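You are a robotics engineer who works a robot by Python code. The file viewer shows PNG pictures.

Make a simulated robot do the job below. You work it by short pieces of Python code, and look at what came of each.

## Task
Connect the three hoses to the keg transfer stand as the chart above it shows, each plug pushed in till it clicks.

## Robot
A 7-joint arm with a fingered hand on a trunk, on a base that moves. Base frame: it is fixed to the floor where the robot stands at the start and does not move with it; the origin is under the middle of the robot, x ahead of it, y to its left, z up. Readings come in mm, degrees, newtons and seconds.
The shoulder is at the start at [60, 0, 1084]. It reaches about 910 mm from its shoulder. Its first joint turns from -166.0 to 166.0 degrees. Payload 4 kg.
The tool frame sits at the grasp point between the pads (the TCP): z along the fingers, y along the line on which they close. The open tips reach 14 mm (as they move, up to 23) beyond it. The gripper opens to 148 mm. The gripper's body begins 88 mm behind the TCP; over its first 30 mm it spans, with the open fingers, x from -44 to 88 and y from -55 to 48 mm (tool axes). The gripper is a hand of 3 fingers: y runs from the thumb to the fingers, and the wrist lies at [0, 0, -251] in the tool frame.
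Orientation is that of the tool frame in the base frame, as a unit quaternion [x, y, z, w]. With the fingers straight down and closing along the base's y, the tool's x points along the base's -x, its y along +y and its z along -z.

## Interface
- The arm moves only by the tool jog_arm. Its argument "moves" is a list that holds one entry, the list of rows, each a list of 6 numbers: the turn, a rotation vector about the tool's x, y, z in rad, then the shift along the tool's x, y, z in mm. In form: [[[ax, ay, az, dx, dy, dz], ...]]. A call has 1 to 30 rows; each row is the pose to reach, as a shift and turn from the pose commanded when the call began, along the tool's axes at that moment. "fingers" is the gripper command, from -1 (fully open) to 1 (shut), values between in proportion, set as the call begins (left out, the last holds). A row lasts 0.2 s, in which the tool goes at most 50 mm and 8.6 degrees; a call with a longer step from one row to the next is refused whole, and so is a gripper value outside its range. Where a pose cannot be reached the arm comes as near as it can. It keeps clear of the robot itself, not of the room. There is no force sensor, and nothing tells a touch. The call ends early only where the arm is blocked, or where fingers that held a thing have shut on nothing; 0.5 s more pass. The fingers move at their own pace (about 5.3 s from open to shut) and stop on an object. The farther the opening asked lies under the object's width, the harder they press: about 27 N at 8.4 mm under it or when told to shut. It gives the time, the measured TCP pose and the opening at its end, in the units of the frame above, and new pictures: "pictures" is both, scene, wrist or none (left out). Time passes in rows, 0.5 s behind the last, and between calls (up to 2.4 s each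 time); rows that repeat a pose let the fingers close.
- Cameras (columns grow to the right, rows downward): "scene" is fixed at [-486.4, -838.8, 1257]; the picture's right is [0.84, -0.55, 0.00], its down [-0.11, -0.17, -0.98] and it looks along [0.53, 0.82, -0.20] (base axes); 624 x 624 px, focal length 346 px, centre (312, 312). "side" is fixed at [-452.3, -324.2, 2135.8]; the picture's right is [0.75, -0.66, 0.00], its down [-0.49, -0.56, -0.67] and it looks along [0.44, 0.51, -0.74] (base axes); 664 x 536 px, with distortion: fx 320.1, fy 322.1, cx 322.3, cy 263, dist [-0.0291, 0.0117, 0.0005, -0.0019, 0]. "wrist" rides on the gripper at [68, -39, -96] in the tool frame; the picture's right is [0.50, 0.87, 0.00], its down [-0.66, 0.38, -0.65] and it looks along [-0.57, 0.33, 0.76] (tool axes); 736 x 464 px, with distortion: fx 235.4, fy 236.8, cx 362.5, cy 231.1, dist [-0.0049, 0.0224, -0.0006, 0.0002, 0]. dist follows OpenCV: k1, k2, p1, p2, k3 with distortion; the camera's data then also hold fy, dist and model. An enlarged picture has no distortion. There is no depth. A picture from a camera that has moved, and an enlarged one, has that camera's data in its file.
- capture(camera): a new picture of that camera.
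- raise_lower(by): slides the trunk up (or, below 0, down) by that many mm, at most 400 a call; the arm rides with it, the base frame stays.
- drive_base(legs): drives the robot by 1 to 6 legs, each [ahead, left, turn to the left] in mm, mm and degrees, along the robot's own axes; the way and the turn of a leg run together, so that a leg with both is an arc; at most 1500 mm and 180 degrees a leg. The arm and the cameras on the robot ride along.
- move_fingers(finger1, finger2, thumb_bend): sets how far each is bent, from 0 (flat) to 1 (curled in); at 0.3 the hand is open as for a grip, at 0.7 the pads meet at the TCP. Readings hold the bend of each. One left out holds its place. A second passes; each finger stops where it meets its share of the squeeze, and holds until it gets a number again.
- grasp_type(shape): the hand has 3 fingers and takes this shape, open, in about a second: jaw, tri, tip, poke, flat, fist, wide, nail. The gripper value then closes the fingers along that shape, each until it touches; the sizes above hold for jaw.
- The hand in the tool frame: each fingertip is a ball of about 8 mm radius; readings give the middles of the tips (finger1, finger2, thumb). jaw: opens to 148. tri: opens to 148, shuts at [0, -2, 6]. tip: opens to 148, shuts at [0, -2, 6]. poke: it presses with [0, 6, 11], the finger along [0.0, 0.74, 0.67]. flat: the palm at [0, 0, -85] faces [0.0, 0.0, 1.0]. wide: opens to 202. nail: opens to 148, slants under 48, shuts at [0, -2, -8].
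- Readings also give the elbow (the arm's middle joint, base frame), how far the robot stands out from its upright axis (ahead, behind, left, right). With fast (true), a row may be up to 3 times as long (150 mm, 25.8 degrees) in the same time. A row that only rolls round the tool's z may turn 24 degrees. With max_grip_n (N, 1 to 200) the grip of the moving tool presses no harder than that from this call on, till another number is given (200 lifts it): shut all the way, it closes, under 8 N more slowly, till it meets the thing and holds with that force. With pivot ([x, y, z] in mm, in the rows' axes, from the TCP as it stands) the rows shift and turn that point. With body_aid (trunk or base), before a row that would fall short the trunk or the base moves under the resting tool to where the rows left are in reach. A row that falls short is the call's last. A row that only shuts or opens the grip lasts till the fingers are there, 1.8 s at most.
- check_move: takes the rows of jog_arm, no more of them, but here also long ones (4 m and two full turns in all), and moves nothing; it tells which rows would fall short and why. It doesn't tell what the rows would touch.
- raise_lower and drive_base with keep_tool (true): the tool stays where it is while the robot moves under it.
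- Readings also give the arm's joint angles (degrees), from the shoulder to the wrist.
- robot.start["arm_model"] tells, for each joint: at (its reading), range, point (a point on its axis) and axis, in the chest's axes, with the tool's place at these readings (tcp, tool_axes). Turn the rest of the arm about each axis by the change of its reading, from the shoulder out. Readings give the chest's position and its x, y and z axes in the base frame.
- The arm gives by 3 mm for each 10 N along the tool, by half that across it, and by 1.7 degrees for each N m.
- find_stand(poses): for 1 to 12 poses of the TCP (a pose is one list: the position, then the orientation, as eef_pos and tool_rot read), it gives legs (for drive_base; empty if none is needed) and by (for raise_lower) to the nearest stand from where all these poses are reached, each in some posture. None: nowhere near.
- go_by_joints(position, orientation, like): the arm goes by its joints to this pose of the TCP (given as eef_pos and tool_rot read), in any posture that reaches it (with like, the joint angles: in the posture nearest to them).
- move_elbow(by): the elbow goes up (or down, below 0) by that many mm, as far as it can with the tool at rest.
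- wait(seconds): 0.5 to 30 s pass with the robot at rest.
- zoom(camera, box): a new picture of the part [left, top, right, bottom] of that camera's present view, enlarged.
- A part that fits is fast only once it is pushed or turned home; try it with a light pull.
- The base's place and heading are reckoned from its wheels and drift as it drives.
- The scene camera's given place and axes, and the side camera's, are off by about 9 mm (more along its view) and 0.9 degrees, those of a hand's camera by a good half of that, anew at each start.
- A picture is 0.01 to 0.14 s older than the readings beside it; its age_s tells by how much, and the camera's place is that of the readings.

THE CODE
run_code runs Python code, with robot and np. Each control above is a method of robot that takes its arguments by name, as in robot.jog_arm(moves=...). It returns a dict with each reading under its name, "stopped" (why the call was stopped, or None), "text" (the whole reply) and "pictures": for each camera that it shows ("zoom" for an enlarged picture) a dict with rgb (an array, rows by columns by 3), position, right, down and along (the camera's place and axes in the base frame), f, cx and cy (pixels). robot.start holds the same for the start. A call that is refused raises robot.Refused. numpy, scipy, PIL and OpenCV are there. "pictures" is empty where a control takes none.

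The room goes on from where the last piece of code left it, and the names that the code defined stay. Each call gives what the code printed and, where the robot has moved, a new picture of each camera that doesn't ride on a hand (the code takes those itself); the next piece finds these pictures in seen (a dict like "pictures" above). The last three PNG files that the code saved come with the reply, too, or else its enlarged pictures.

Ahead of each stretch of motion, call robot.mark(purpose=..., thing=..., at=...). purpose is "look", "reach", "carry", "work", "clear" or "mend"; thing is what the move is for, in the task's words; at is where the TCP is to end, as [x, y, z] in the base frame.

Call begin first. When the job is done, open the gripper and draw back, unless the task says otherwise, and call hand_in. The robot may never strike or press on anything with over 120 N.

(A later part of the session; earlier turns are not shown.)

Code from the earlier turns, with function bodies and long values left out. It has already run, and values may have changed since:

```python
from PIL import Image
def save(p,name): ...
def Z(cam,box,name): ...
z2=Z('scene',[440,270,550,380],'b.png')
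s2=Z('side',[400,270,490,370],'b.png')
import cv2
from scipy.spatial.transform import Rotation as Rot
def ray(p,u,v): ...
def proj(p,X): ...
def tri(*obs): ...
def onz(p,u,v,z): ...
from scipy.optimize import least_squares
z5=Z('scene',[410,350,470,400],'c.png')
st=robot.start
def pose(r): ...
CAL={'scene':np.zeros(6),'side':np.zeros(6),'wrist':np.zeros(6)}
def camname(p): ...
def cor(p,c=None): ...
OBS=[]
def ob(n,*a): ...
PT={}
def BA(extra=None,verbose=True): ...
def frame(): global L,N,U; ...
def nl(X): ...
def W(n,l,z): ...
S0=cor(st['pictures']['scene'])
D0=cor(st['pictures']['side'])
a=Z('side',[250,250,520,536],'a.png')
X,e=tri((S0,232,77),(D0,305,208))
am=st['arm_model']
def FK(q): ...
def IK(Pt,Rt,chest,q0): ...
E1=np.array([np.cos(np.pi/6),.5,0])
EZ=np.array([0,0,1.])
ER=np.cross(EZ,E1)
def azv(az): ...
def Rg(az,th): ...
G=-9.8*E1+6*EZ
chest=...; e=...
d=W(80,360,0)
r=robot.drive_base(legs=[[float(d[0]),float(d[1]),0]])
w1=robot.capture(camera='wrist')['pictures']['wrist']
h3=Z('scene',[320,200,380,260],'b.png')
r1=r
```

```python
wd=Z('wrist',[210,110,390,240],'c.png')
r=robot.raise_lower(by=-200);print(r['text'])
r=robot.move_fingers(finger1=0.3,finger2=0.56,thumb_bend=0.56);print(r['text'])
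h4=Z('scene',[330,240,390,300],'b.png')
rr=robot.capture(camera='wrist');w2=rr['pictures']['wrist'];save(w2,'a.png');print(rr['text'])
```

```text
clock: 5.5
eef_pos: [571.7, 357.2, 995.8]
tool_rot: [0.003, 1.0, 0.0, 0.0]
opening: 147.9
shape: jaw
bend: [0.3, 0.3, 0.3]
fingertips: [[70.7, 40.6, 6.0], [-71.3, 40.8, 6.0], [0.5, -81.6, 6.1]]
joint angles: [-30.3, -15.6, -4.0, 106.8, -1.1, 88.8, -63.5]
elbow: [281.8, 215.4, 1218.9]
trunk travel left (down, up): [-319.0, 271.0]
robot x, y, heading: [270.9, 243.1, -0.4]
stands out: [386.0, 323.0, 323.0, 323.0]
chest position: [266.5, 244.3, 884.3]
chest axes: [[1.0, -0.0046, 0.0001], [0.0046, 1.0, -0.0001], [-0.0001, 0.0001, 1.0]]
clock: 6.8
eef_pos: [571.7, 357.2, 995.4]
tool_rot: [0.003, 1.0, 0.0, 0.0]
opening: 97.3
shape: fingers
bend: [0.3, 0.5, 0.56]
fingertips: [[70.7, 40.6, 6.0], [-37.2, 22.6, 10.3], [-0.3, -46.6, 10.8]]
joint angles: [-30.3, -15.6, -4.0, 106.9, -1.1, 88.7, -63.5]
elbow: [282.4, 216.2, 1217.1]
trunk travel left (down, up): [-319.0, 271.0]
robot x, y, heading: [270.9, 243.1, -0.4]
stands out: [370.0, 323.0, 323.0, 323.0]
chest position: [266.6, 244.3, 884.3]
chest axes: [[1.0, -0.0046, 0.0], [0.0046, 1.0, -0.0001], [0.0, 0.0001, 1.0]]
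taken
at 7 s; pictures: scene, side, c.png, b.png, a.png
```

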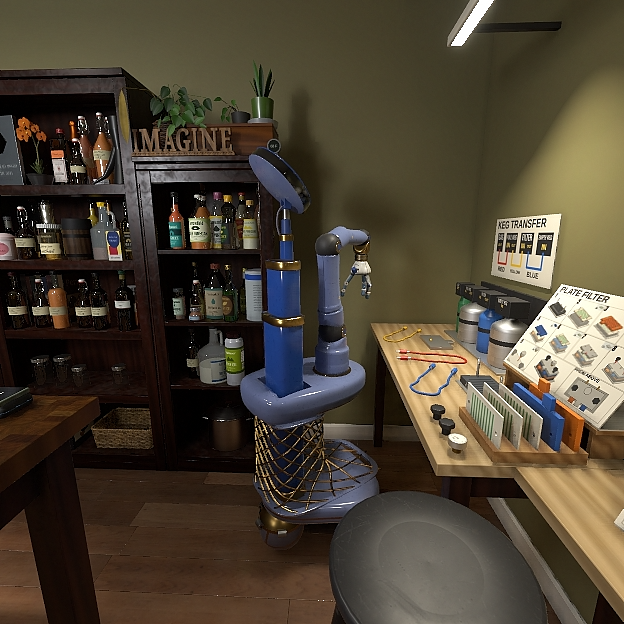

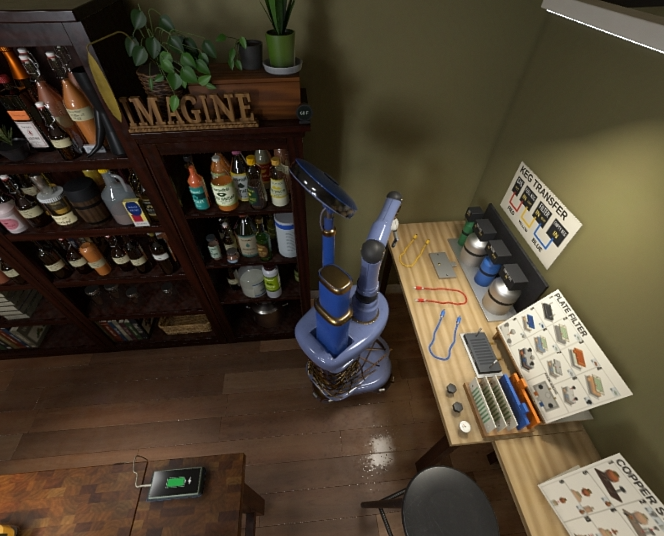

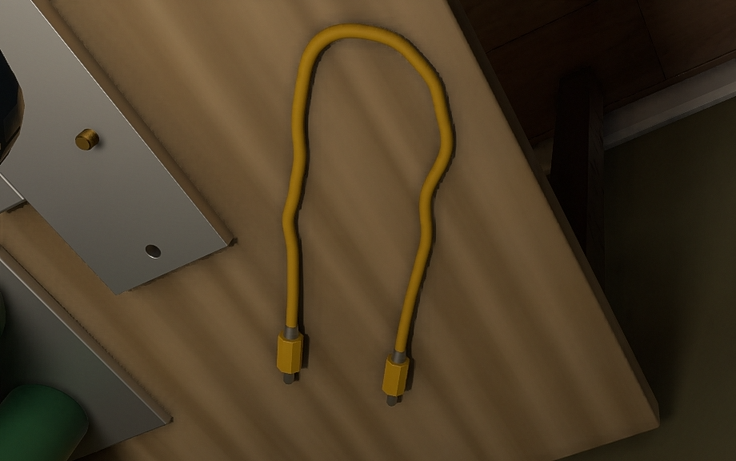

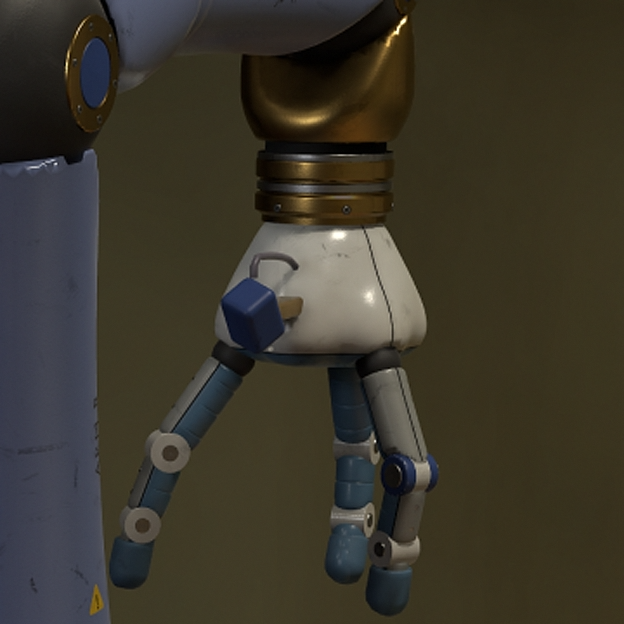

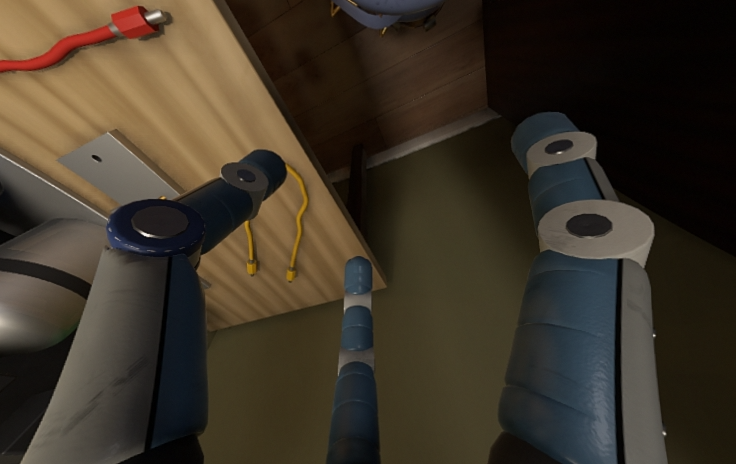

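```python
from scipy.interpolate import PchipInterpolator
from scipy.spatial.transform import RotationSpline, Slerp
CUR={'r':r}
def cur(): return pose(CUR['r'])
def rows_for(wps,vmax=40,amax=7.0,nmin=2,start=None):
    P0,R0=start or cur()
    Ps=np.array([P0]+[w[0] for w in wps]);Rs=Rot.from_matrix([R0]+[w[1] for w in wps])
    seg=np.maximum(np.linalg.norm(np.diff(Ps,axis=0),axis=1)/vmax,np.degrees((Rs[:-1].inv()*Rs[1:]).magnitude())/amax)+1e-6
    t=np.r_[0,np.cumsum(seg)];fp=PchipInterpolator(t,Ps);sl=Slerp(t,Rs)
    n=max(nmin,int(np.ceil(t[-1]*1.15)))
    while True:
        k=np.arange(n);v=np.minimum(1,np.minimum((k+1)/2.5,(n-k)/3.0));s=np.cumsum(v);s=np.clip(s/s[-1]*t[-1],0,t[-1])
        p=fp(s);rr=sl(s)
        dp=np.linalg.norm(np.diff(np.vstack([P0,p]),axis=0),axis=1)
        ra=Rot.concatenate([Rs[0],rr]);da=np.degrees((ra[:-1].inv()*ra[1:]).magnitude())
        if dp.max()<min(49,vmax*1.25) and da.max()<8.4: break
        n+=1
    return [[float(x) for x in np.r_[(Rs[0].inv()*rr[i]).as_rotvec(),R0.T@(p[i]-P0)]] for i in range(n)]
def rep(r):
    CUR['r']=r;P,R=pose(r);F=R@E1;z=R[:,2]
    print('t',r['clock'],'stop',r['stopped'],'tcp',nl(P),'az',round(np.degrees(np.arctan2(F@L,F@N)),2),'tilt',round(np.degrees(np.arcsin(F[2])),2),'roll',round(np.degrees(np.arcsin((R@ER)[2])),2),'\n q',r['joint angles'],'bend',r['bend'],'tips',r['fingertips'],'trunk',r['chest position'][2])
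    extra=[l for l in r['text'].split('\n') if l.split(':')[0] not in r]
    if extra: print(extra)
    return r
def go(wps,check=True,**k):
    kw={x:k.pop(x) for x in list(k) if x in('fingers','max_grip_n','body_aid')}
    rows=rows_for(wps,**k)
    print(len(rows),'rows')
    return rep(robot.jog_arm(moves=[rows],**kw))
def chk(wps,**k):
    rows=rows_for(wps,**k);print(len(rows),robot.check_move(moves=[rows])['text'])
def gp(n,l,z,az,th=40):
    Rt=Rg(az,th);return (W(n,l,z)-Rt@G,Rt)
def cap(name='a.png'):
    p=robot.capture(camera='wrist')['pictures']['wrist'];save(p,name);return p
def mark(p,t,at): robot.mark(purpose=p,thing=t,at=[float(v) for v in at])
G=-9.8*E1+8*EZ
q=cor(s2)
for nm,a_,b_ in [('bA',(326,209),(311,253)),('bB',(412,243),(398,288))]:
    A_,B_=nl(onz(q,*a_,767)),nl(onz(q,*b_,767));print(nm,A_,B_,np.degrees(np.arctan2(*(A_-B_)[[1,0]])))
tgt=gp(560,255,835,56)
chk([tgt])
```

```text
bA [521.16 336.91 767.  ] [490.7  290.62 767.  ] 56.66180357486529
bB [588.21 293.04 767.  ] [557.43 247.22 767.  ] 56.10233352915749
22 every row is in reach
fingertips at the last pose, as now bent (base frame): [[667.0, -102.0, 897.0], [608.0, -163.0, 827.0], [581.0, -90.0, 825.0]]
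at 7 s; pictures: scene, side
```

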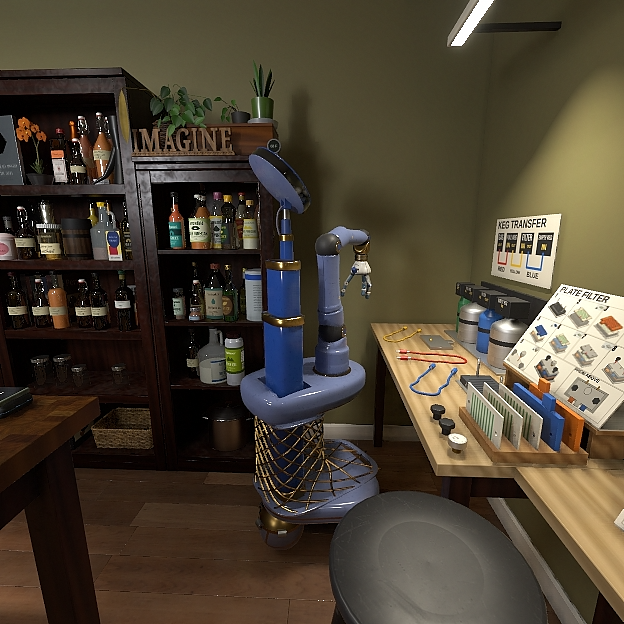

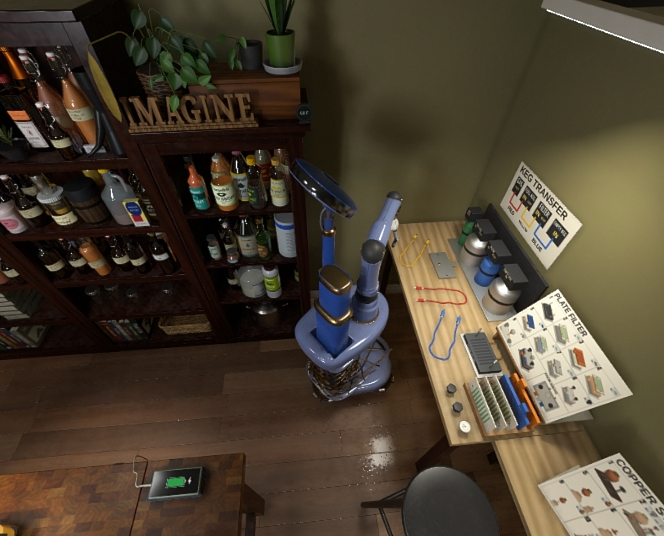

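```python
mark('reach','blue hose plug',gp(568,263,768,56)[0])
r=go([tgt]);r3=r
w3=cap('a.png')
u,v=proj(cor(w3),W(570,266,767));print(u,v)
we=Z('wrist',[int(u-100),int(v-65),int(u+100),int(v+60)],'b.png')
h5=Z('scene',[415,330,475,390],'c.png')
```

```text
22 rows
t 11.6 stop None tcp [561.65 257.37 848.7 ] az 56.32 tilt 40.02 roll -0.16 
 q [27.8, 33.4, -61.2, 102.4, 66.1, 87.6, -68.8] bend [0.3, 0.56, 0.56] tips [[70.7, 40.6, 6.0], [-29.8, 17.1, 5.6], [-0.2, -34.0, 5.8]] trunk 884.2
312.69194999500445 188.07000538594428
at 12 s; pictures: scene, side, a.png, b.png, c.png
```

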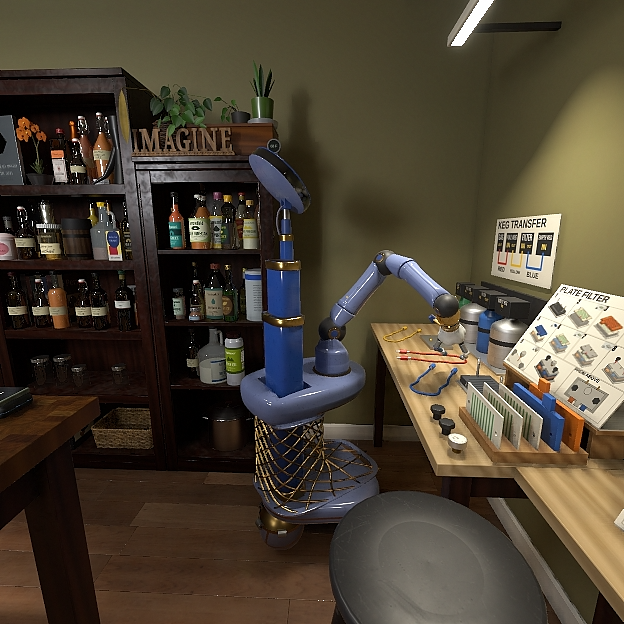

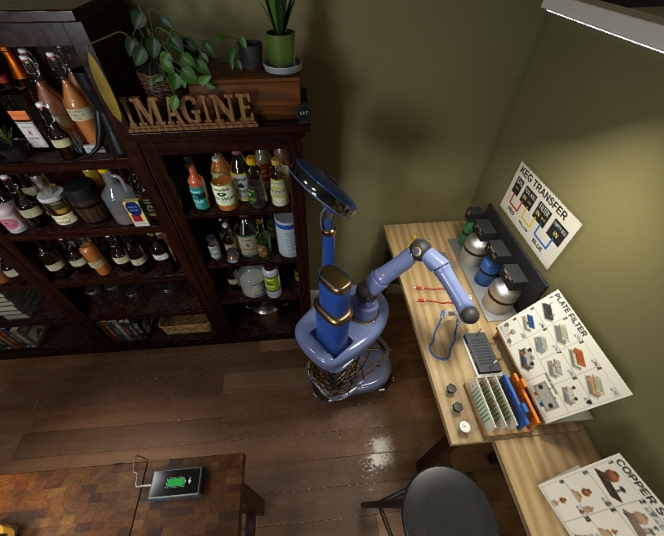

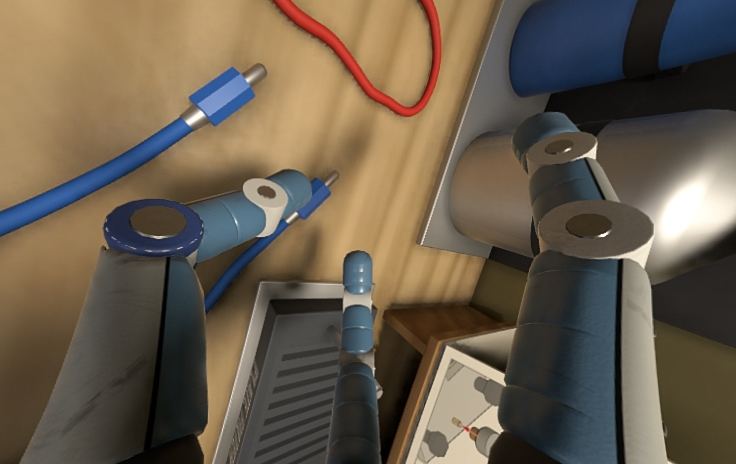

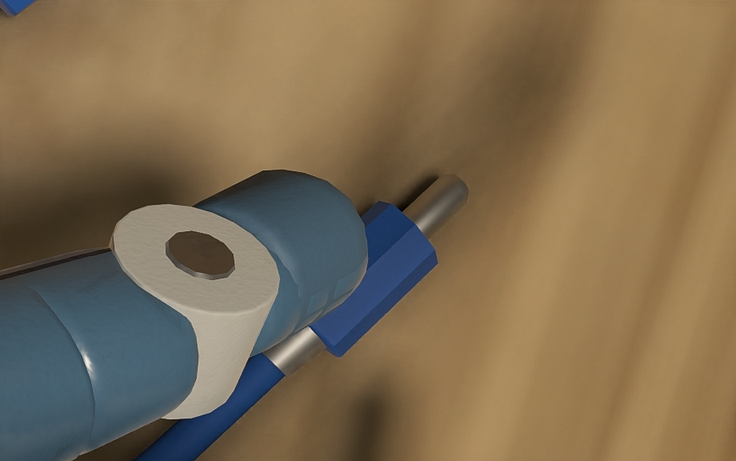

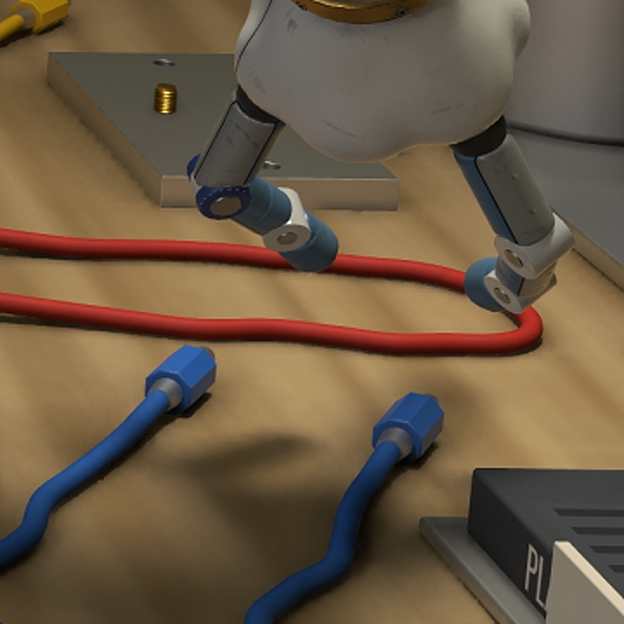

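```python
wf=Z('wrist',[170,50,290,135],'a.png')
wg=Z('wrist',[240,215,440,330],'b.png')
wh=Z('wrist',[490,95,620,180],'c.png')
P3,R3=pose(r3)
G=-9.8*E1+6*EZ
for p,uv,x in [(we,(200,255),10),(w3,(156,221),11),(h5,(287,236),-10),(h5,(226,202),-11)]:
    o,d=ray(cor(p),*uv);o=R3.T@(o-P3);d=R3.T@d;print(o+d*(x-o[0])/d[0])
for t in r3['fingertips']:
    X=P3+R3@np.array(t);print(proj(cor(h5),X),proj(cor(we),X),proj(cor(wg),X),proj(cor(wh),X))
```

```text
[ 10.   -40.64 -20.4 ]
[ 11.   -57.38 -47.47]
[-10.   -42.41 -20.69]
[-11.   -59.29 -50.33]
[471.86  41.31] [1195.92   26.66] [1091.95 -291.28] [289.27 183.41]
[490.83 283.48] [537.91 503.47] [434.93 184.81] [-678.63  884.76]
[313.53 249.63] [296.57 225.81] [193.96 -92.43] [-1033.62   476.35]
at 12 s; pictures: a.png, b.png, c.png
```

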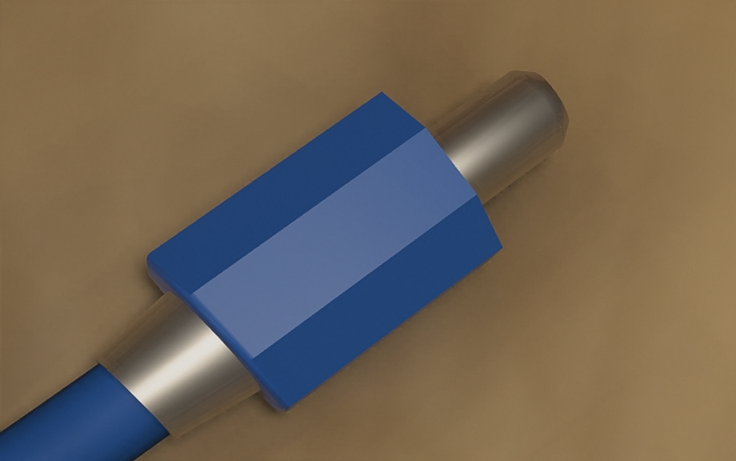

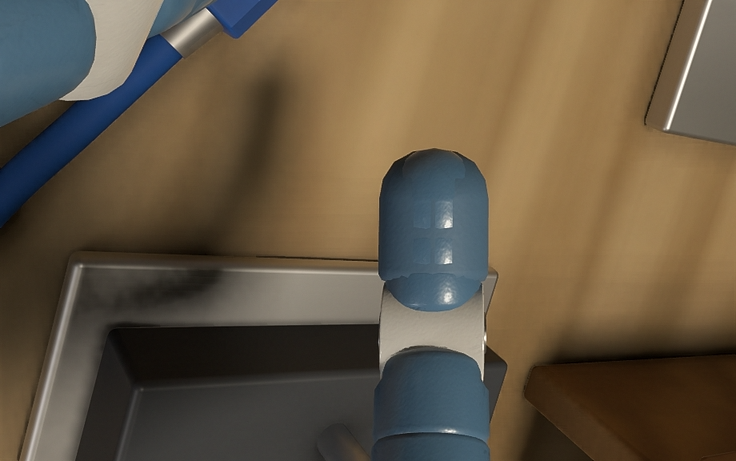

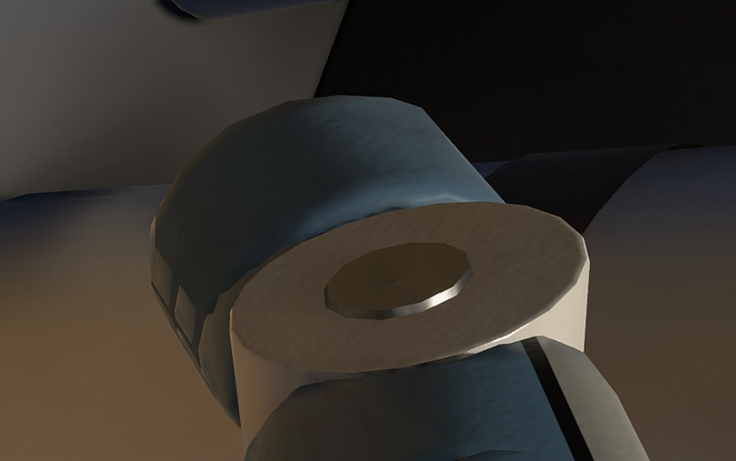

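```python
STN={}  # station name -> (P,R,sigma)
def station(n,r,sig=(.5,.5,.5,.12,.12,.12)): STN[n]=(*pose(r),np.array(sig))
station('s0',st,(12,12,.7,.12,.12,.8));station('s1',r1);station('s3',r3)
SE={}
def stn_of(p):
    best=min(STN,key=lambda n:np.linalg.norm(STN[n][0]+STN[n][1]@[68,-39,-96]-p['position']))
    assert np.linalg.norm(STN[best][0]+STN[best][1]@[68,-39,-96]-p['position'])<4
    return best
KT={n:('s0',np.array(t)) for n,t in zip(['f1','f2','th'],st['fingertips'])}
def tips(sn,r):
    for n,t in zip(['f1','f2','th'],r['fingertips']): KT[n+sn]=(sn,np.array(t))
tips('s1',r1);tips('s3',r3)
ob('f2s1',(h3,488,520));ob('ths1',(h3,563,534));ob('f1s1',(h3,240,528))
ob('f2s3',(h5,489,282),(wg,433,201));ob('ths3',(h5,314,249),(we,300,238))
ob('yA',(wd,289,381));ob('yB',(wd,392,403));ob('h1',(wd,153,251));ob('c1',(wd,229,246));ob('tc',(wd,659,427));ob('sb',(wd,169,423))
ob('bA',(wf,547,99));ob('bB',(we,457,184))
ob('sb2',(wg,667,130),(s2,566,273),(z2,324,590));ob('fb',(wg,78,263),(s2,412,341),(z5,474,363))
def apply_st(p,sn,e):
    P=STN[sn][0];Q=Rot.from_rotvec(np.radians(e[3:])).as_matrix();q=dict(p)
    q['position']=P+e[:3]+Q@(p['position']-P)
    for k in('right','down','along'): q[k]=Q@p[k]
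    return q
def BA(show=None):
    names=sorted({o[0] for o in OBS if o[0] not in KT})
    for n in names:
        if n not in PT: PT[n]=tri(*[(cor(p),u,v) for m,p,u,v in OBS if m==n])[0]
    cams=list(CAL);sns=list(STN);k0=18+6*len(sns)
    x0=np.concatenate([CAL[c] for c in cams]+[SE.get(s,np.zeros(6)) for s in sns]+[PT[n] for n in names])
    meta={id(p):(camname(p),stn_of(p) if camname(p)=='wrist' else None,p) for _,p,_,_ in OBS}
    und=[]
    for n,p,u,v in OBS:
        o,d=ray(p,u,v);M=np.array([p['right'],p['down'],p['along']]).T;c=np.linalg.solve(M,d)
        X=STN[KT[n][0]][0]+STN[KT[n][0]][1]@KT[n][1] if n in KT else PT[n]
        dist=np.linalg.norm(X-p['position'])
        und.append((c[:2]/c[2],np.hypot(1.0/p['f'],(0.8 if n in KT else 0.12 if n[0]=='p' and len(n)==2 else 0.4)/dist)))
    def un(x):
        C={c:x[6*i:6*i+6] for i,c in enumerate(cams)};E={s:x[18+6*i:24+6*i] for i,s in enumerate(sns)}
        X={n:x[k0+3*i:k0+3+3*i] for i,n in enumerate(names)}
        for n,(s,t) in KT.items(): X[n]=STN[s][0]+E[s][:3]+Rot.from_rotvec(np.radians(E[s][3:])).apply(STN[s][1]@t)
        return C,E,X
    def f(x):
        C,E,X=un(x);r=[];cache={}
        for k,(c,s,p) in meta.items():
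            q=cor(p,C[c]);cache[k]=apply_st(q,s,E[s]) if s else q
        for (n,p,u,v),(xy,s) in zip(OBS,und):
            q=cache[id(p)];D=X[n]-q['position'];z=D@q['along']
            r+=[(D@q['right']/z-xy[0])/s,(D@q['down']/z-xy[1])/s]
        for c in cams: r+=list(C[c]/(np.array([3.3,3.3,6,.35,.35,.35]) if c=='wrist' else np.array([12,8,14,.6,1,.6])))
        for s in sns: r+=list(E[s]/STN[s][2])
        for g,s in[(['p0','p1','p2','p3','p4','p5'],.1),(['h1','h2','c1','c2','c3'],.3),(['rA','rB','bA','bB','yA','yB'],.5)]:
            zs=np.array([X[n][2] for n in g]);r+=list((zs-zs.mean())/s)
        d=X['p0']-X['p5'];nn=np.cross(d/np.linalg.norm(d),U)
        r+=[(X[k]-X['p5'])@nn/.1 for k in('p1','p2','p3','p4')]
        return np.array(r)
    s=least_squares(f,x0,method='lm');C,E,X=un(s.x)
    CAL.update({c:C[c].copy() for c in cams});PT.update({n:X[n].copy() for n in names});SE.update(E);frame()
    sd=np.sqrt(np.diag(np.linalg.inv(s.jac.T@s.jac)))
    print('cost',s.cost,len(s.fun),len(x0),'N az',np.degrees(np.arctan2(N[1],N[0])))
    for i,c in enumerate(cams): print(c,CAL[c],sd[6*i:6*i+6])
    for k in sns: print(k,E[k])
    for i,n in enumerate(names):
        if show is None or n in show: print(n,nl(PT[n]),sd[k0+3*i:k0+3+3*i])
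    for i,o in enumerate(OBS):
        if np.hypot(*s.fun[2*i:2*i+2])>2.2: print('res',o[0],camname(o[1]),s.fun[2*i:2*i+2])
BA()
```

```text
cost 31.57155148124791 219 102 N az -36.19718928675625
scene [-4.6  -3.27 -0.11 -1.15  0.54  0.18] [4.35 1.77 2.27 0.07 0.16 0.08]
side [-3.25 -3.83  8.75 -0.29  0.01  0.25] [4.78 4.09 3.19 0.13 0.16 0.12]
wrist [ 3.96 -1.25  7.44 -0.28 -0.16 -0.38] [0.57 0.6  0.77 0.14 0.14 0.14]
s0 [-4.94 -1.93 -0.14  0.   -0.01 -0.15]
s1 [ 0.1  -0.23  0.12 -0.04 -0.03  0.07]
s3 [-0.09  0.21 -0.06  0.01  0.    0.02]
bA [518.65 328.12 768.57] [0.78 0.69 1.03]
bB [584.91 283.87 768.75] [0.88 0.74 1.05]
c1 [558.15 715.01 773.71] [1.69 1.07 0.94]
c2 [557.47 525.92 773.81] [1.26 0.87 0.93]
c3 [656.89 525.42 773.73] [1.4  0.94 0.94]
fb [548.14 187.2  765.28] [0.75 0.75 0.89]
h1 [607.79 697.72 773.99] [1.73 1.07 0.94]
h2 [607.46 542.44 773.94] [1.37 0.91 0.94]
p0 [746.53 776.03 985.41] [2.01 1.38 0.88]
p1 [746.53 676.59 985.39] [1.65 1.22 0.88]
p2 [746.52 616.76 985.38] [1.47 1.15 0.88]
p3 [746.52 517.45 985.39] [1.29 1.04 0.88]
p4 [746.53 458.   985.4 ] [1.4  1.18 0.88]
p5 [746.53 328.93 985.4 ] [1.52 1.12 0.88]
pin [606.04 156.39 858.92] [1.76 1.1  1.23]
rA [382.   397.67 768.51] [0.95 0.86 0.94]
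rB [394.87 476.85 768.52] [1.1  0.9  0.96]
sb [713.01 825.85 768.54] [2.63 1.44 1.44]
sb2 [713.48 238.96 769.17] [1.05 0.9  1.03]
tc [349.85 996.78 759.17] [2.94 2.23 1.84]
yA [597.07 829.82 768.7 ] [2.26 1.29 1.01]
yB [534.94 880.67 768.52] [2.35 1.39 1.03]
at 12 s; pictures: none, as the robot has not moved
```

```python
def Rp(az,pitch=0,roll=0):
    F=azv(az);Lf=np.cross(U,F);M=np.array([F,Lf,U]).T
    return M@Rot.from_euler('YX',[-pitch,roll],degrees=True).as_matrix()
def corner(k,x,A=18): # k=0: top face left edge, 1: left face top edge ... ; -1: top face right edge
    a=np.radians(22.5+45*k);Rr=A/2/np.cos(np.pi/8);return np.array([x,Rr*np.sin(a),Rr*np.cos(a)])
q=cor(wf)
fr=[(383,92),(426,127),(475,195),(502,248)];re=[(148,256),(192,294),(254,357),(288,410)]
def f(x):
    O=W(x[0],x[1],768.8);M=Rp(x[2],0,x[5]);r=[]
    for k,a_,b_ in zip([1,0,-1,-2],fr,re):
        r+=list(proj(q,O+M@corner(k,0,x[3]))-a_)+list(proj(q,O+M@corner(k,-x[4],x[3]))-b_)
    return r
s=least_squares(f,[510,315,56,18,32,0]);print(s.x,s.fun)
AF,BL=s.x[3],s.x[4]
def drawplug(p,O,M,img=None,col=(0,255,0),pl=16):
    q=cor(p);img=np.ascontiguousarray(p['rgb'].astype('uint8')).copy() if img is None else img
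    def ln(a_,b_):
        A_,B_=proj(q,O+M@a_),proj(q,O+M@b_);cv2.line(img,tuple((A_*16).astype(int)),tuple((B_*16).astype(int)),col,1,cv2.LINE_AA,4)
    for k in range(8):
        ln(corner(k,0,AF),corner(k+1,0,AF));ln(corner(k,-BL,AF),corner(k+1,-BL,AF));ln(corner(k,0,AF),corner(k,-BL,AF))
    for x,rad in[(0,4),(pl-2,4),(pl,2.5),(-BL-10,4.2)]:
        for k in range(24):
            a0,a1=k*np.pi/12,(k+1)*np.pi/12;ln(np.array([x,rad*np.sin(a0),rad*np.cos(a0)]),np.array([x,rad*np.sin(a1),rad*np.cos(a1)]))
    return img
Image.fromarray(drawplug(wf,W(s.x[0],s.x[1],768.8),Rp(s.x[2]))).save('a.png')
def fitplug(obs,x0,sig):
    # x: n,l,z of the shoulder centre, az,pitch,roll ; obs: (pic, model point, uv)
    x0=np.array(x0,float);qs=[cor(o[0]) for o in obs]
    def f(x):
        O=W(*x[:3]);M=Rp(*x[3:]);r=[]
        for q,(p,m,uv) in zip(qs,obs): r+=list((proj(q,O+M@m)-uv)/1.5)
        return np.r_[r,(x-x0)/np.array(sig)]
    s=least_squares(f,x0);print('fit',s.x,'sd',np.sqrt(np.diag(np.linalg.inv(s.jac.T@s.jac))),'res',s.fun[:-6]*1.5);return s.x
def Cf(k): return corner(k,0,AF)
def Cr(k): return corner(k,-BL,AF)
Image.fromarray(drawplug(we,W(576,270.6,768.8),Rp(56))).save('b.png')
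```

```text
[510.41 314.8   56.35  16.56  29.24  -0.34] [-0.93  0.63 -0.21 -0.53 -0.51  1.17 -0.59  0.36  1.6  -0.53 -1.92  2.13  0.61 -0.36  2.17 -3.03]
at 12 s; pictures: a.png, b.png
```

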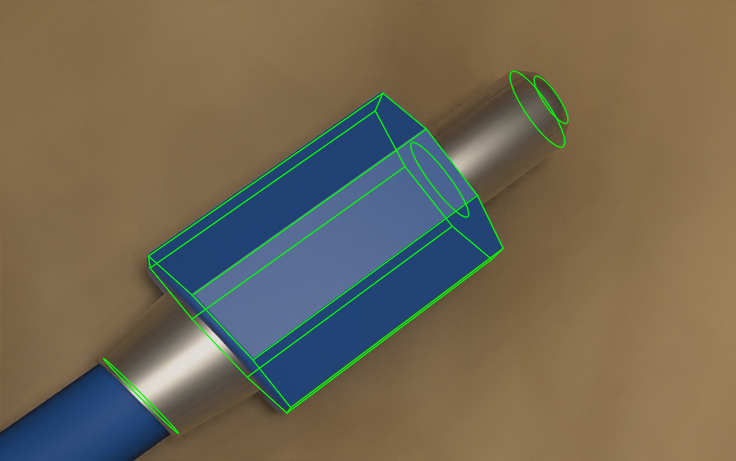

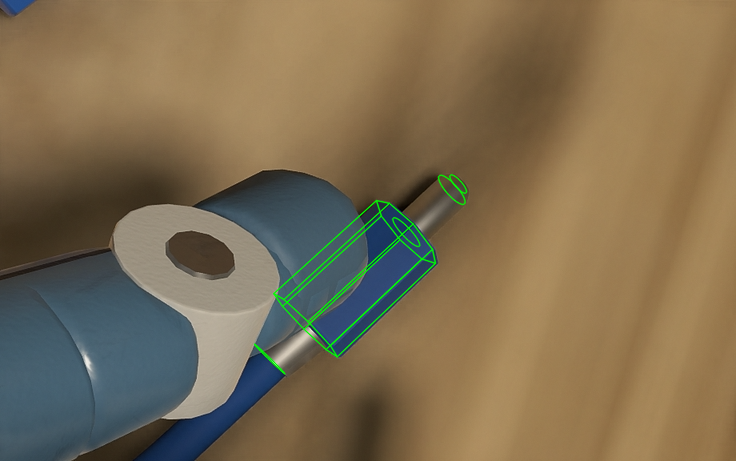

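```python
G=-9.4*E1+6*EZ;AF=16.63;BL=29.4
r=go([gp(566.5,256.5,769.5,56)],vmax=20)
w4=cap('a.png');BOX=[260,150,440,263]
wi=Z('wrist',BOX,'b.png');h6=Z('scene',[430,345,480,395],'c.png')
```

```text
5 rows
t 13.0 stop None tcp [566.71 258.34 785.1 ] az 55.5 tilt 40.03 roll -0.37 
 q [30.3, 39.9, -57.0, 105.9, 72.0, 83.7, -75.6] bend [0.3, 0.56, 0.56] tips [[70.7, 40.6, 6.0], [-28.0, 17.8, 6.0], [-1.3, -32.0, 5.3]] trunk 884.2
at 13 s; pictures: scene, side, a.png, b.png, c.png
```

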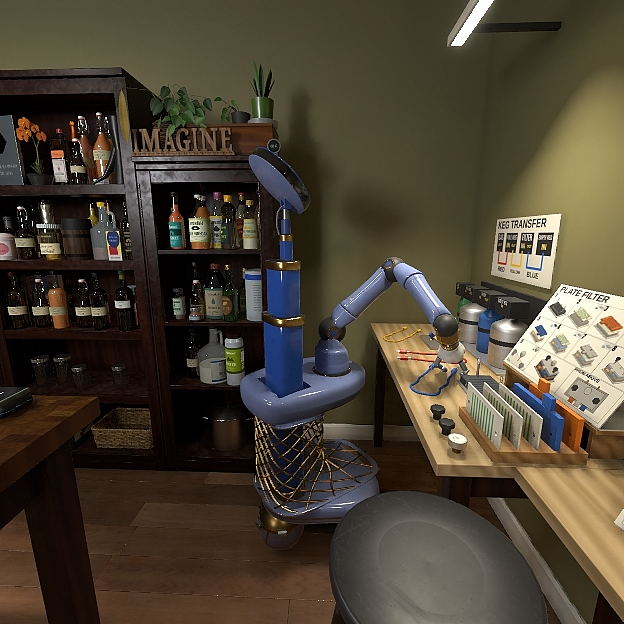

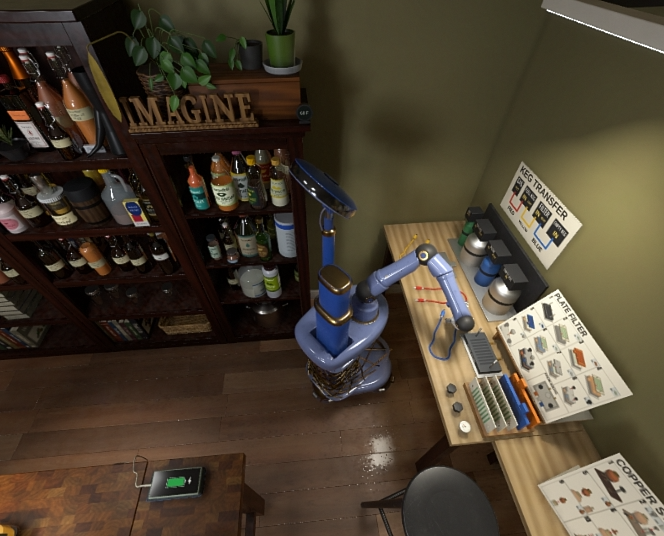

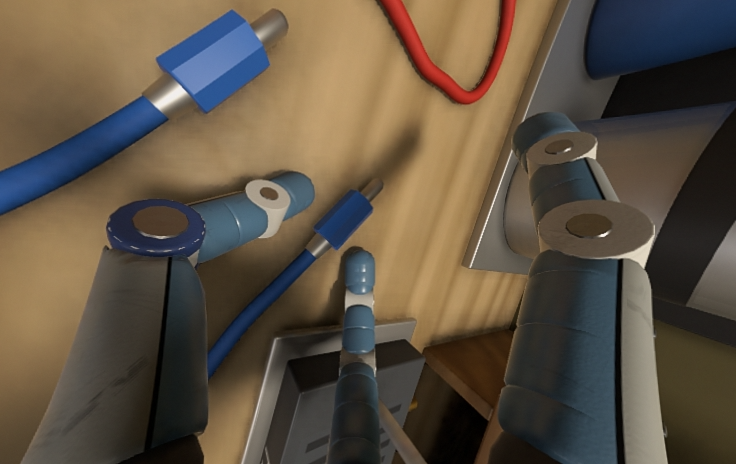

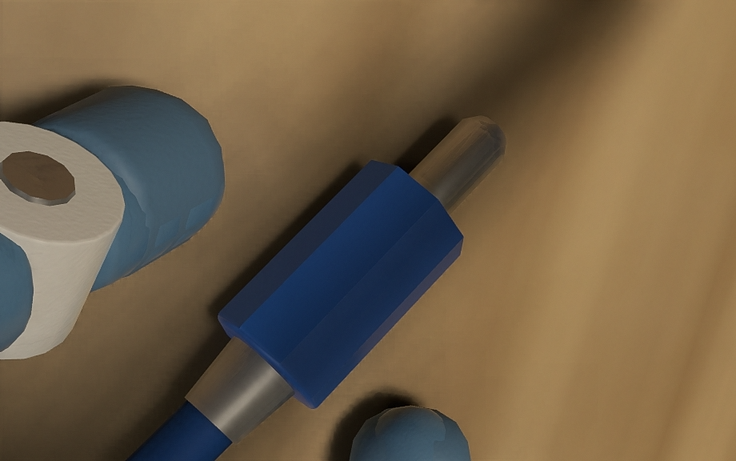

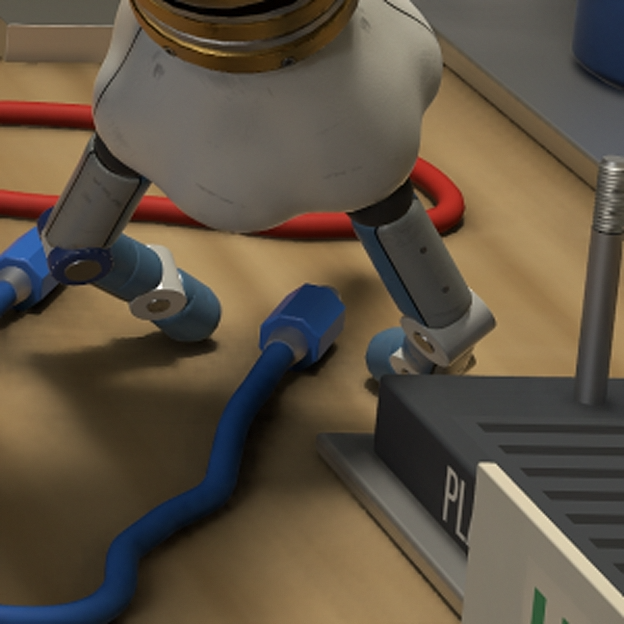

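```python
r4=CUR['r'];P4,R4=pose(r4)
for t in r4['fingertips']: print(nl(P4+R4@np.array(t)))
x=fitplug([(wi,Cf(2),(371,160)),(wi,Cf(1),(398,166)),(wi,Cf(0),(438,199)),(wi,Cf(-1),(463,237)),(wi,Cf(-2),(460,259)),(wi,Cr(2),(218,315)),(wi,Cr(-2),(316,407))],[576,270.6,768.8,56,0,0],[5,5,5,3,.5,.5])
wj=Z('wrist',[120,0,310,125],'a.png')
Image.fromarray(drawplug(wi,W(*x[:3]),Rp(*x[3:]))).save('b.png')
print(nl(tri((cor(wi),316,407),(cor(we),339,356))[0]),nl(tri((cor(wi),460,259),(cor(we),437,263))[0]))
```

```text
[604.06 313.1  832.95]
[586.53 235.34 770.45]
[538.79 265.58 770.2 ]
fit [576.86 269.51 768.56  56.07  -0.13  -0.12] sd [0.35 0.1  0.53 0.41 0.46 0.46] res [ 0.35  0.79  0.17  1.   -0.27  0.76  0.4   0.38 -0.15 -3.37 -0.1  -1.45 -0.39  1.72]
[565.25 242.1  775.8 ] [581.69 265.35 775.12]
at 13 s; pictures: a.png, b.png
```

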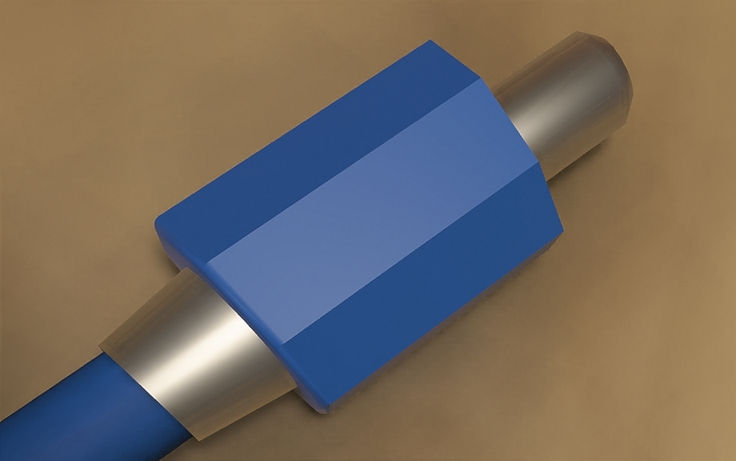

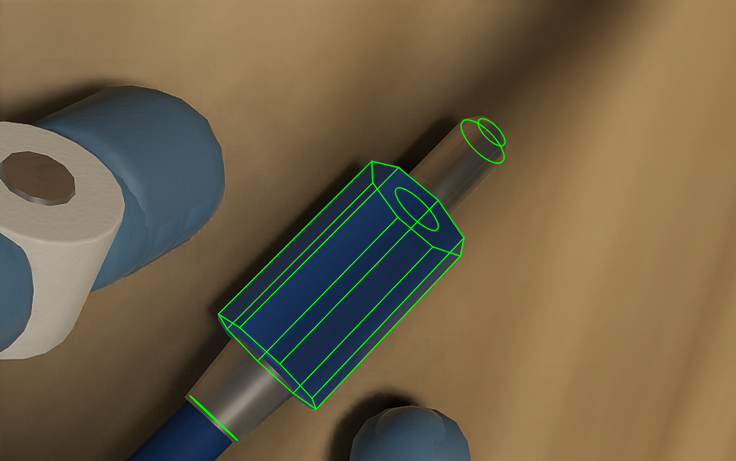

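```python
r=rep(robot.move_fingers(finger2=0.7,thumb_bend=0.7))
rr=robot.capture(camera='wrist');print({k:v for k,v in rr.items() if k!='pictures'})
wi=Z('wrist',BOX,'b.png');h6=Z('scene',[430,345,480,395],'c.png')
```

```text
t 14.3 stop None tcp [568.54 257.2  781.1 ] az 55.88 tilt 39.96 roll 0.22 
 q [30.2, 40.0, -56.9, 106.3, 72.5, 83.1, -76.4] bend [0.3, 0.62, 0.67] tips [[70.7, 40.6, 6.0], [-17.8, 12.6, 8.5], [-0.6, -15.0, 6.9]] trunk 883.9
{'stopped': None, 'text': 'taken', 'taken': ''}
at 14 s; pictures: scene, side, b.png, c.png
```

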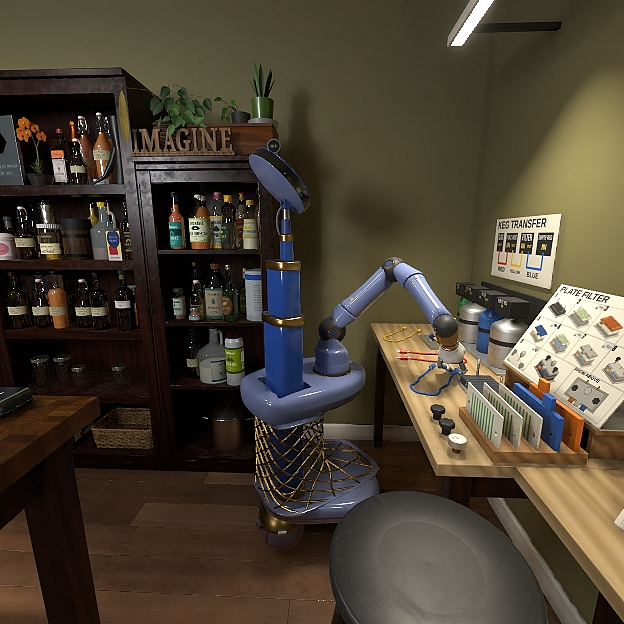

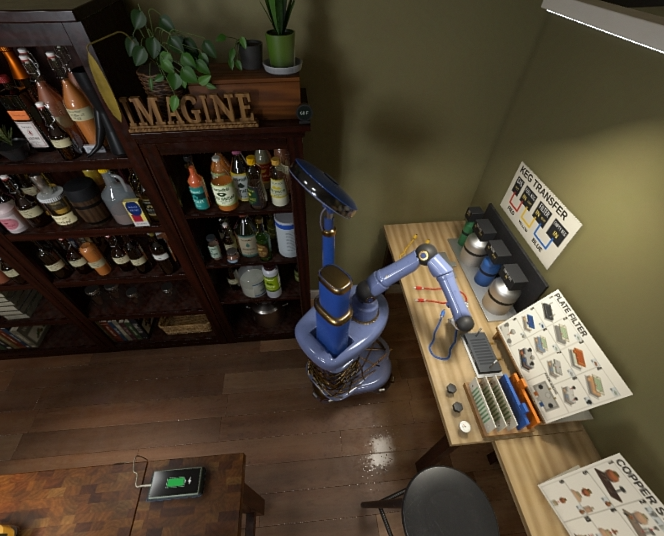

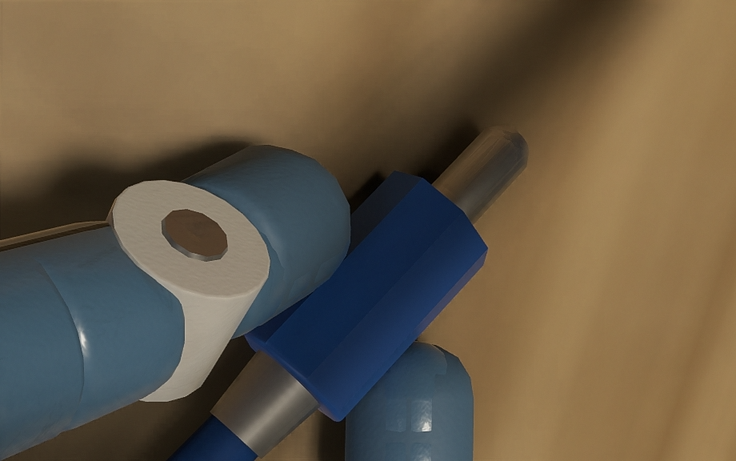

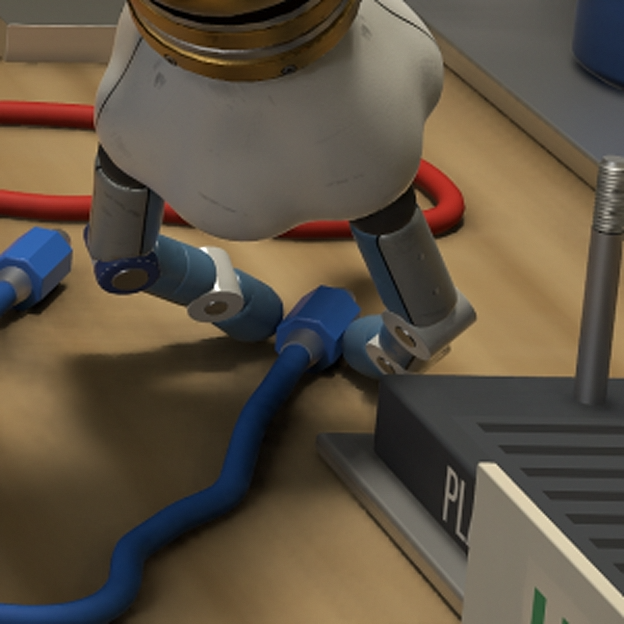

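```python
r=rep(robot.wait(seconds=0.7))
wi=Z('wrist',BOX,'b.png');h6=Z('scene',[430,345,480,395],'c.png')
```

```text
t 15.1 stop None tcp [568.47 259.5  781.3 ] az 56.06 tilt 39.95 roll 0.36 
 q [30.1, 39.9, -57.0, 106.4, 72.5, 83.0, -76.5] bend [0.3, 0.6, 0.7] tips [[70.7, 40.6, 6.0], [-20.3, 15.2, 8.0], [0.2, -4.1, 8.4]] trunk 884.0
at 16 s; pictures: scene, side, b.png, c.png
```

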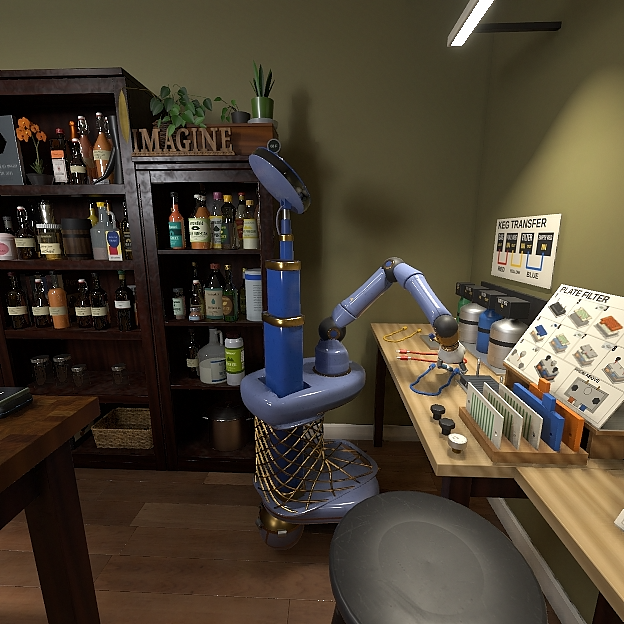

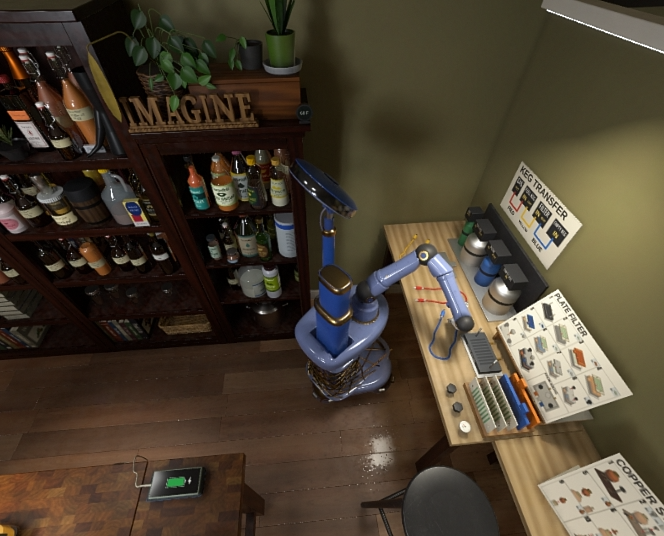

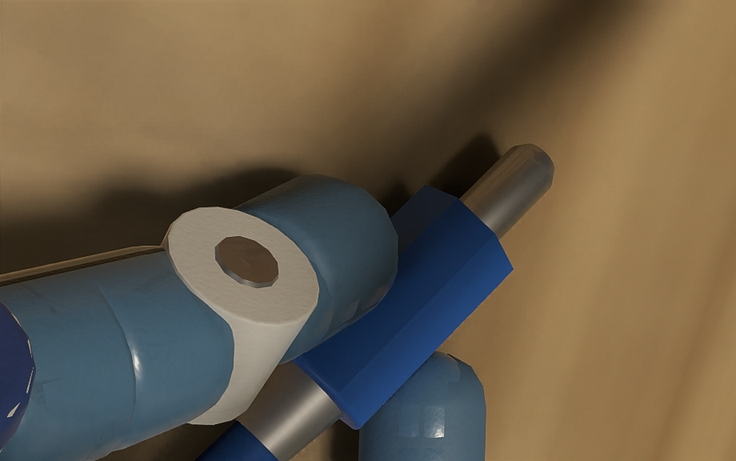

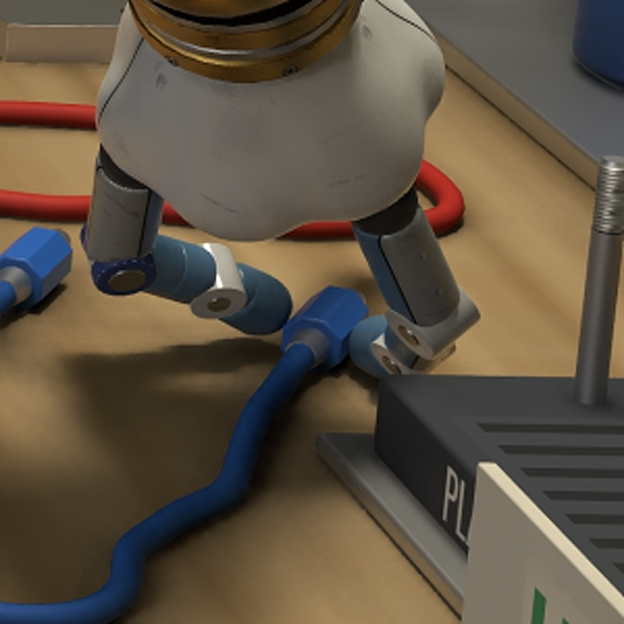

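```python
x=fitplug([(wi,Cf(2),(427,185)),(wi,Cf(1),(457,197)),(wi,Cf(0),(496,234)),(wi,Cf(-1),(514,268)),(wi,Cr(-1),(356,429)),(wi,Cr(0),(333,390)),(wi,np.array([15,0,0]),(534,163))],[578,268,768.8,56,0,10],[5,5,2,10,10,20])
O,M=W(*x[:3]),Rp(*x[3:]);P,R=cur()
for t in CUR['r']['fingertips']: print(M.T@(P+R@np.array(t)-O))
Image.fromarray(drawplug(wi,O,M)).save('a.png');Image.fromarray(drawplug(h6,O,M)).save('b.png')
```

```text
fit [584.47 267.34 772.13  53.36  -0.04   6.87] sd [0.49 0.11 0.59 0.64 0.81 1.2 ] res [-2.44 -1.76  0.24 -0.94 -0.62 -0.62 -0.76  2.12  1.84 -3.27 -0.17  2.66  1.72  1.79]
[50.39 18.16 55.18]
[-17.37 -15.59  -1.39]
[-12.04  12.02   0.05]
at 16 s; pictures: a.png, b.png
```

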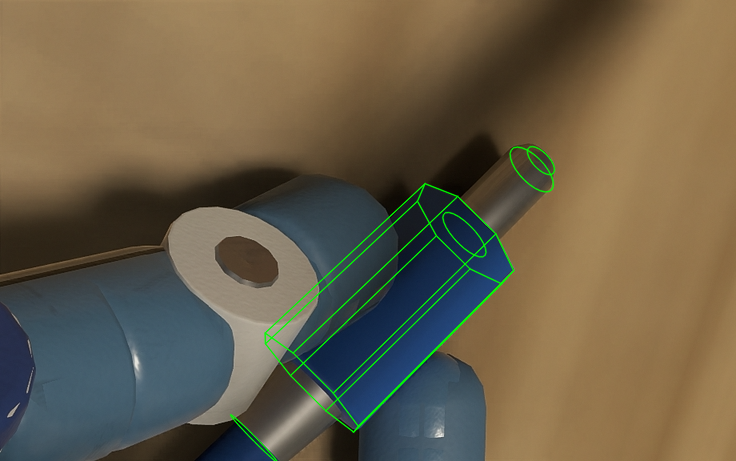

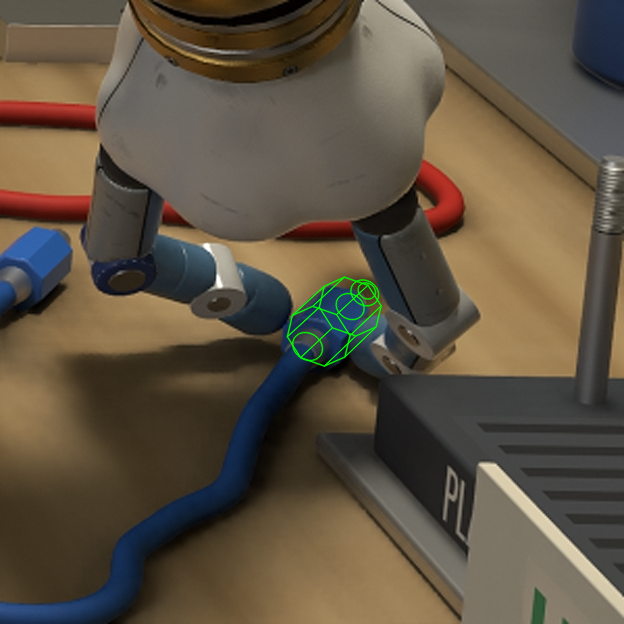

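```python
def inhand(x):
    P,R=cur();return R.T@(W(*x[:3])-P),R.T@Rp(*x[3:])
def plug_now(H):
    P,R=cur();O=P+R@H[0];M=R@H[1];F=M[:,0]
    az=np.degrees(np.arctan2(F@L,F@N));pi=np.degrees(np.arcsin(F[2]));ro=np.degrees(Rot.from_matrix(Rp(az,pi).T@M).as_rotvec()[0])
    return np.r_[nl(O),az,pi,ro]
def hand_for(H,n,l,z,az=0,pitch=0,roll=0):
    R=Rp(az,pitch,roll)@H[1].T;return W(n,l,z)-R@H[0],R
H=inhand(x)
mark('carry','blue hose plug to EMPTY KEG IN',hand_for(H,720,329,985.4,0,0,7)[0])
r=go([hand_for(H,584,269,810,53,0,7),hand_for(H,590,290,900,35,0,7)],vmax=25)
wi=Z('wrist',BOX,'a.png');xp=plug_now(H);print(xp)
Image.fromarray(drawplug(wi,W(*xp[:3]),Rp(*xp[3:]))).save('b.png')
h6=Z('scene',[400,300,500,400],'c.png')
```

```text
7 rows
t 17.5 stop None tcp [572.07 286.92 908.2 ] az 37.44 tilt 39.97 roll 0.01 
 q [5.0, 19.0, -74.5, 109.9, 62.9, 71.0, -44.8] bend [0.3, 0.61, 0.7] tips [[70.7, 40.6, 6.0], [-21.2, 10.2, 9.0], [0.4, -7.9, 7.0]] trunk 884.5
[589.7  289.38 898.99  35.03  -0.04   7.21]
at 18 s; pictures: scene, side, a.png, b.png, c.png
```

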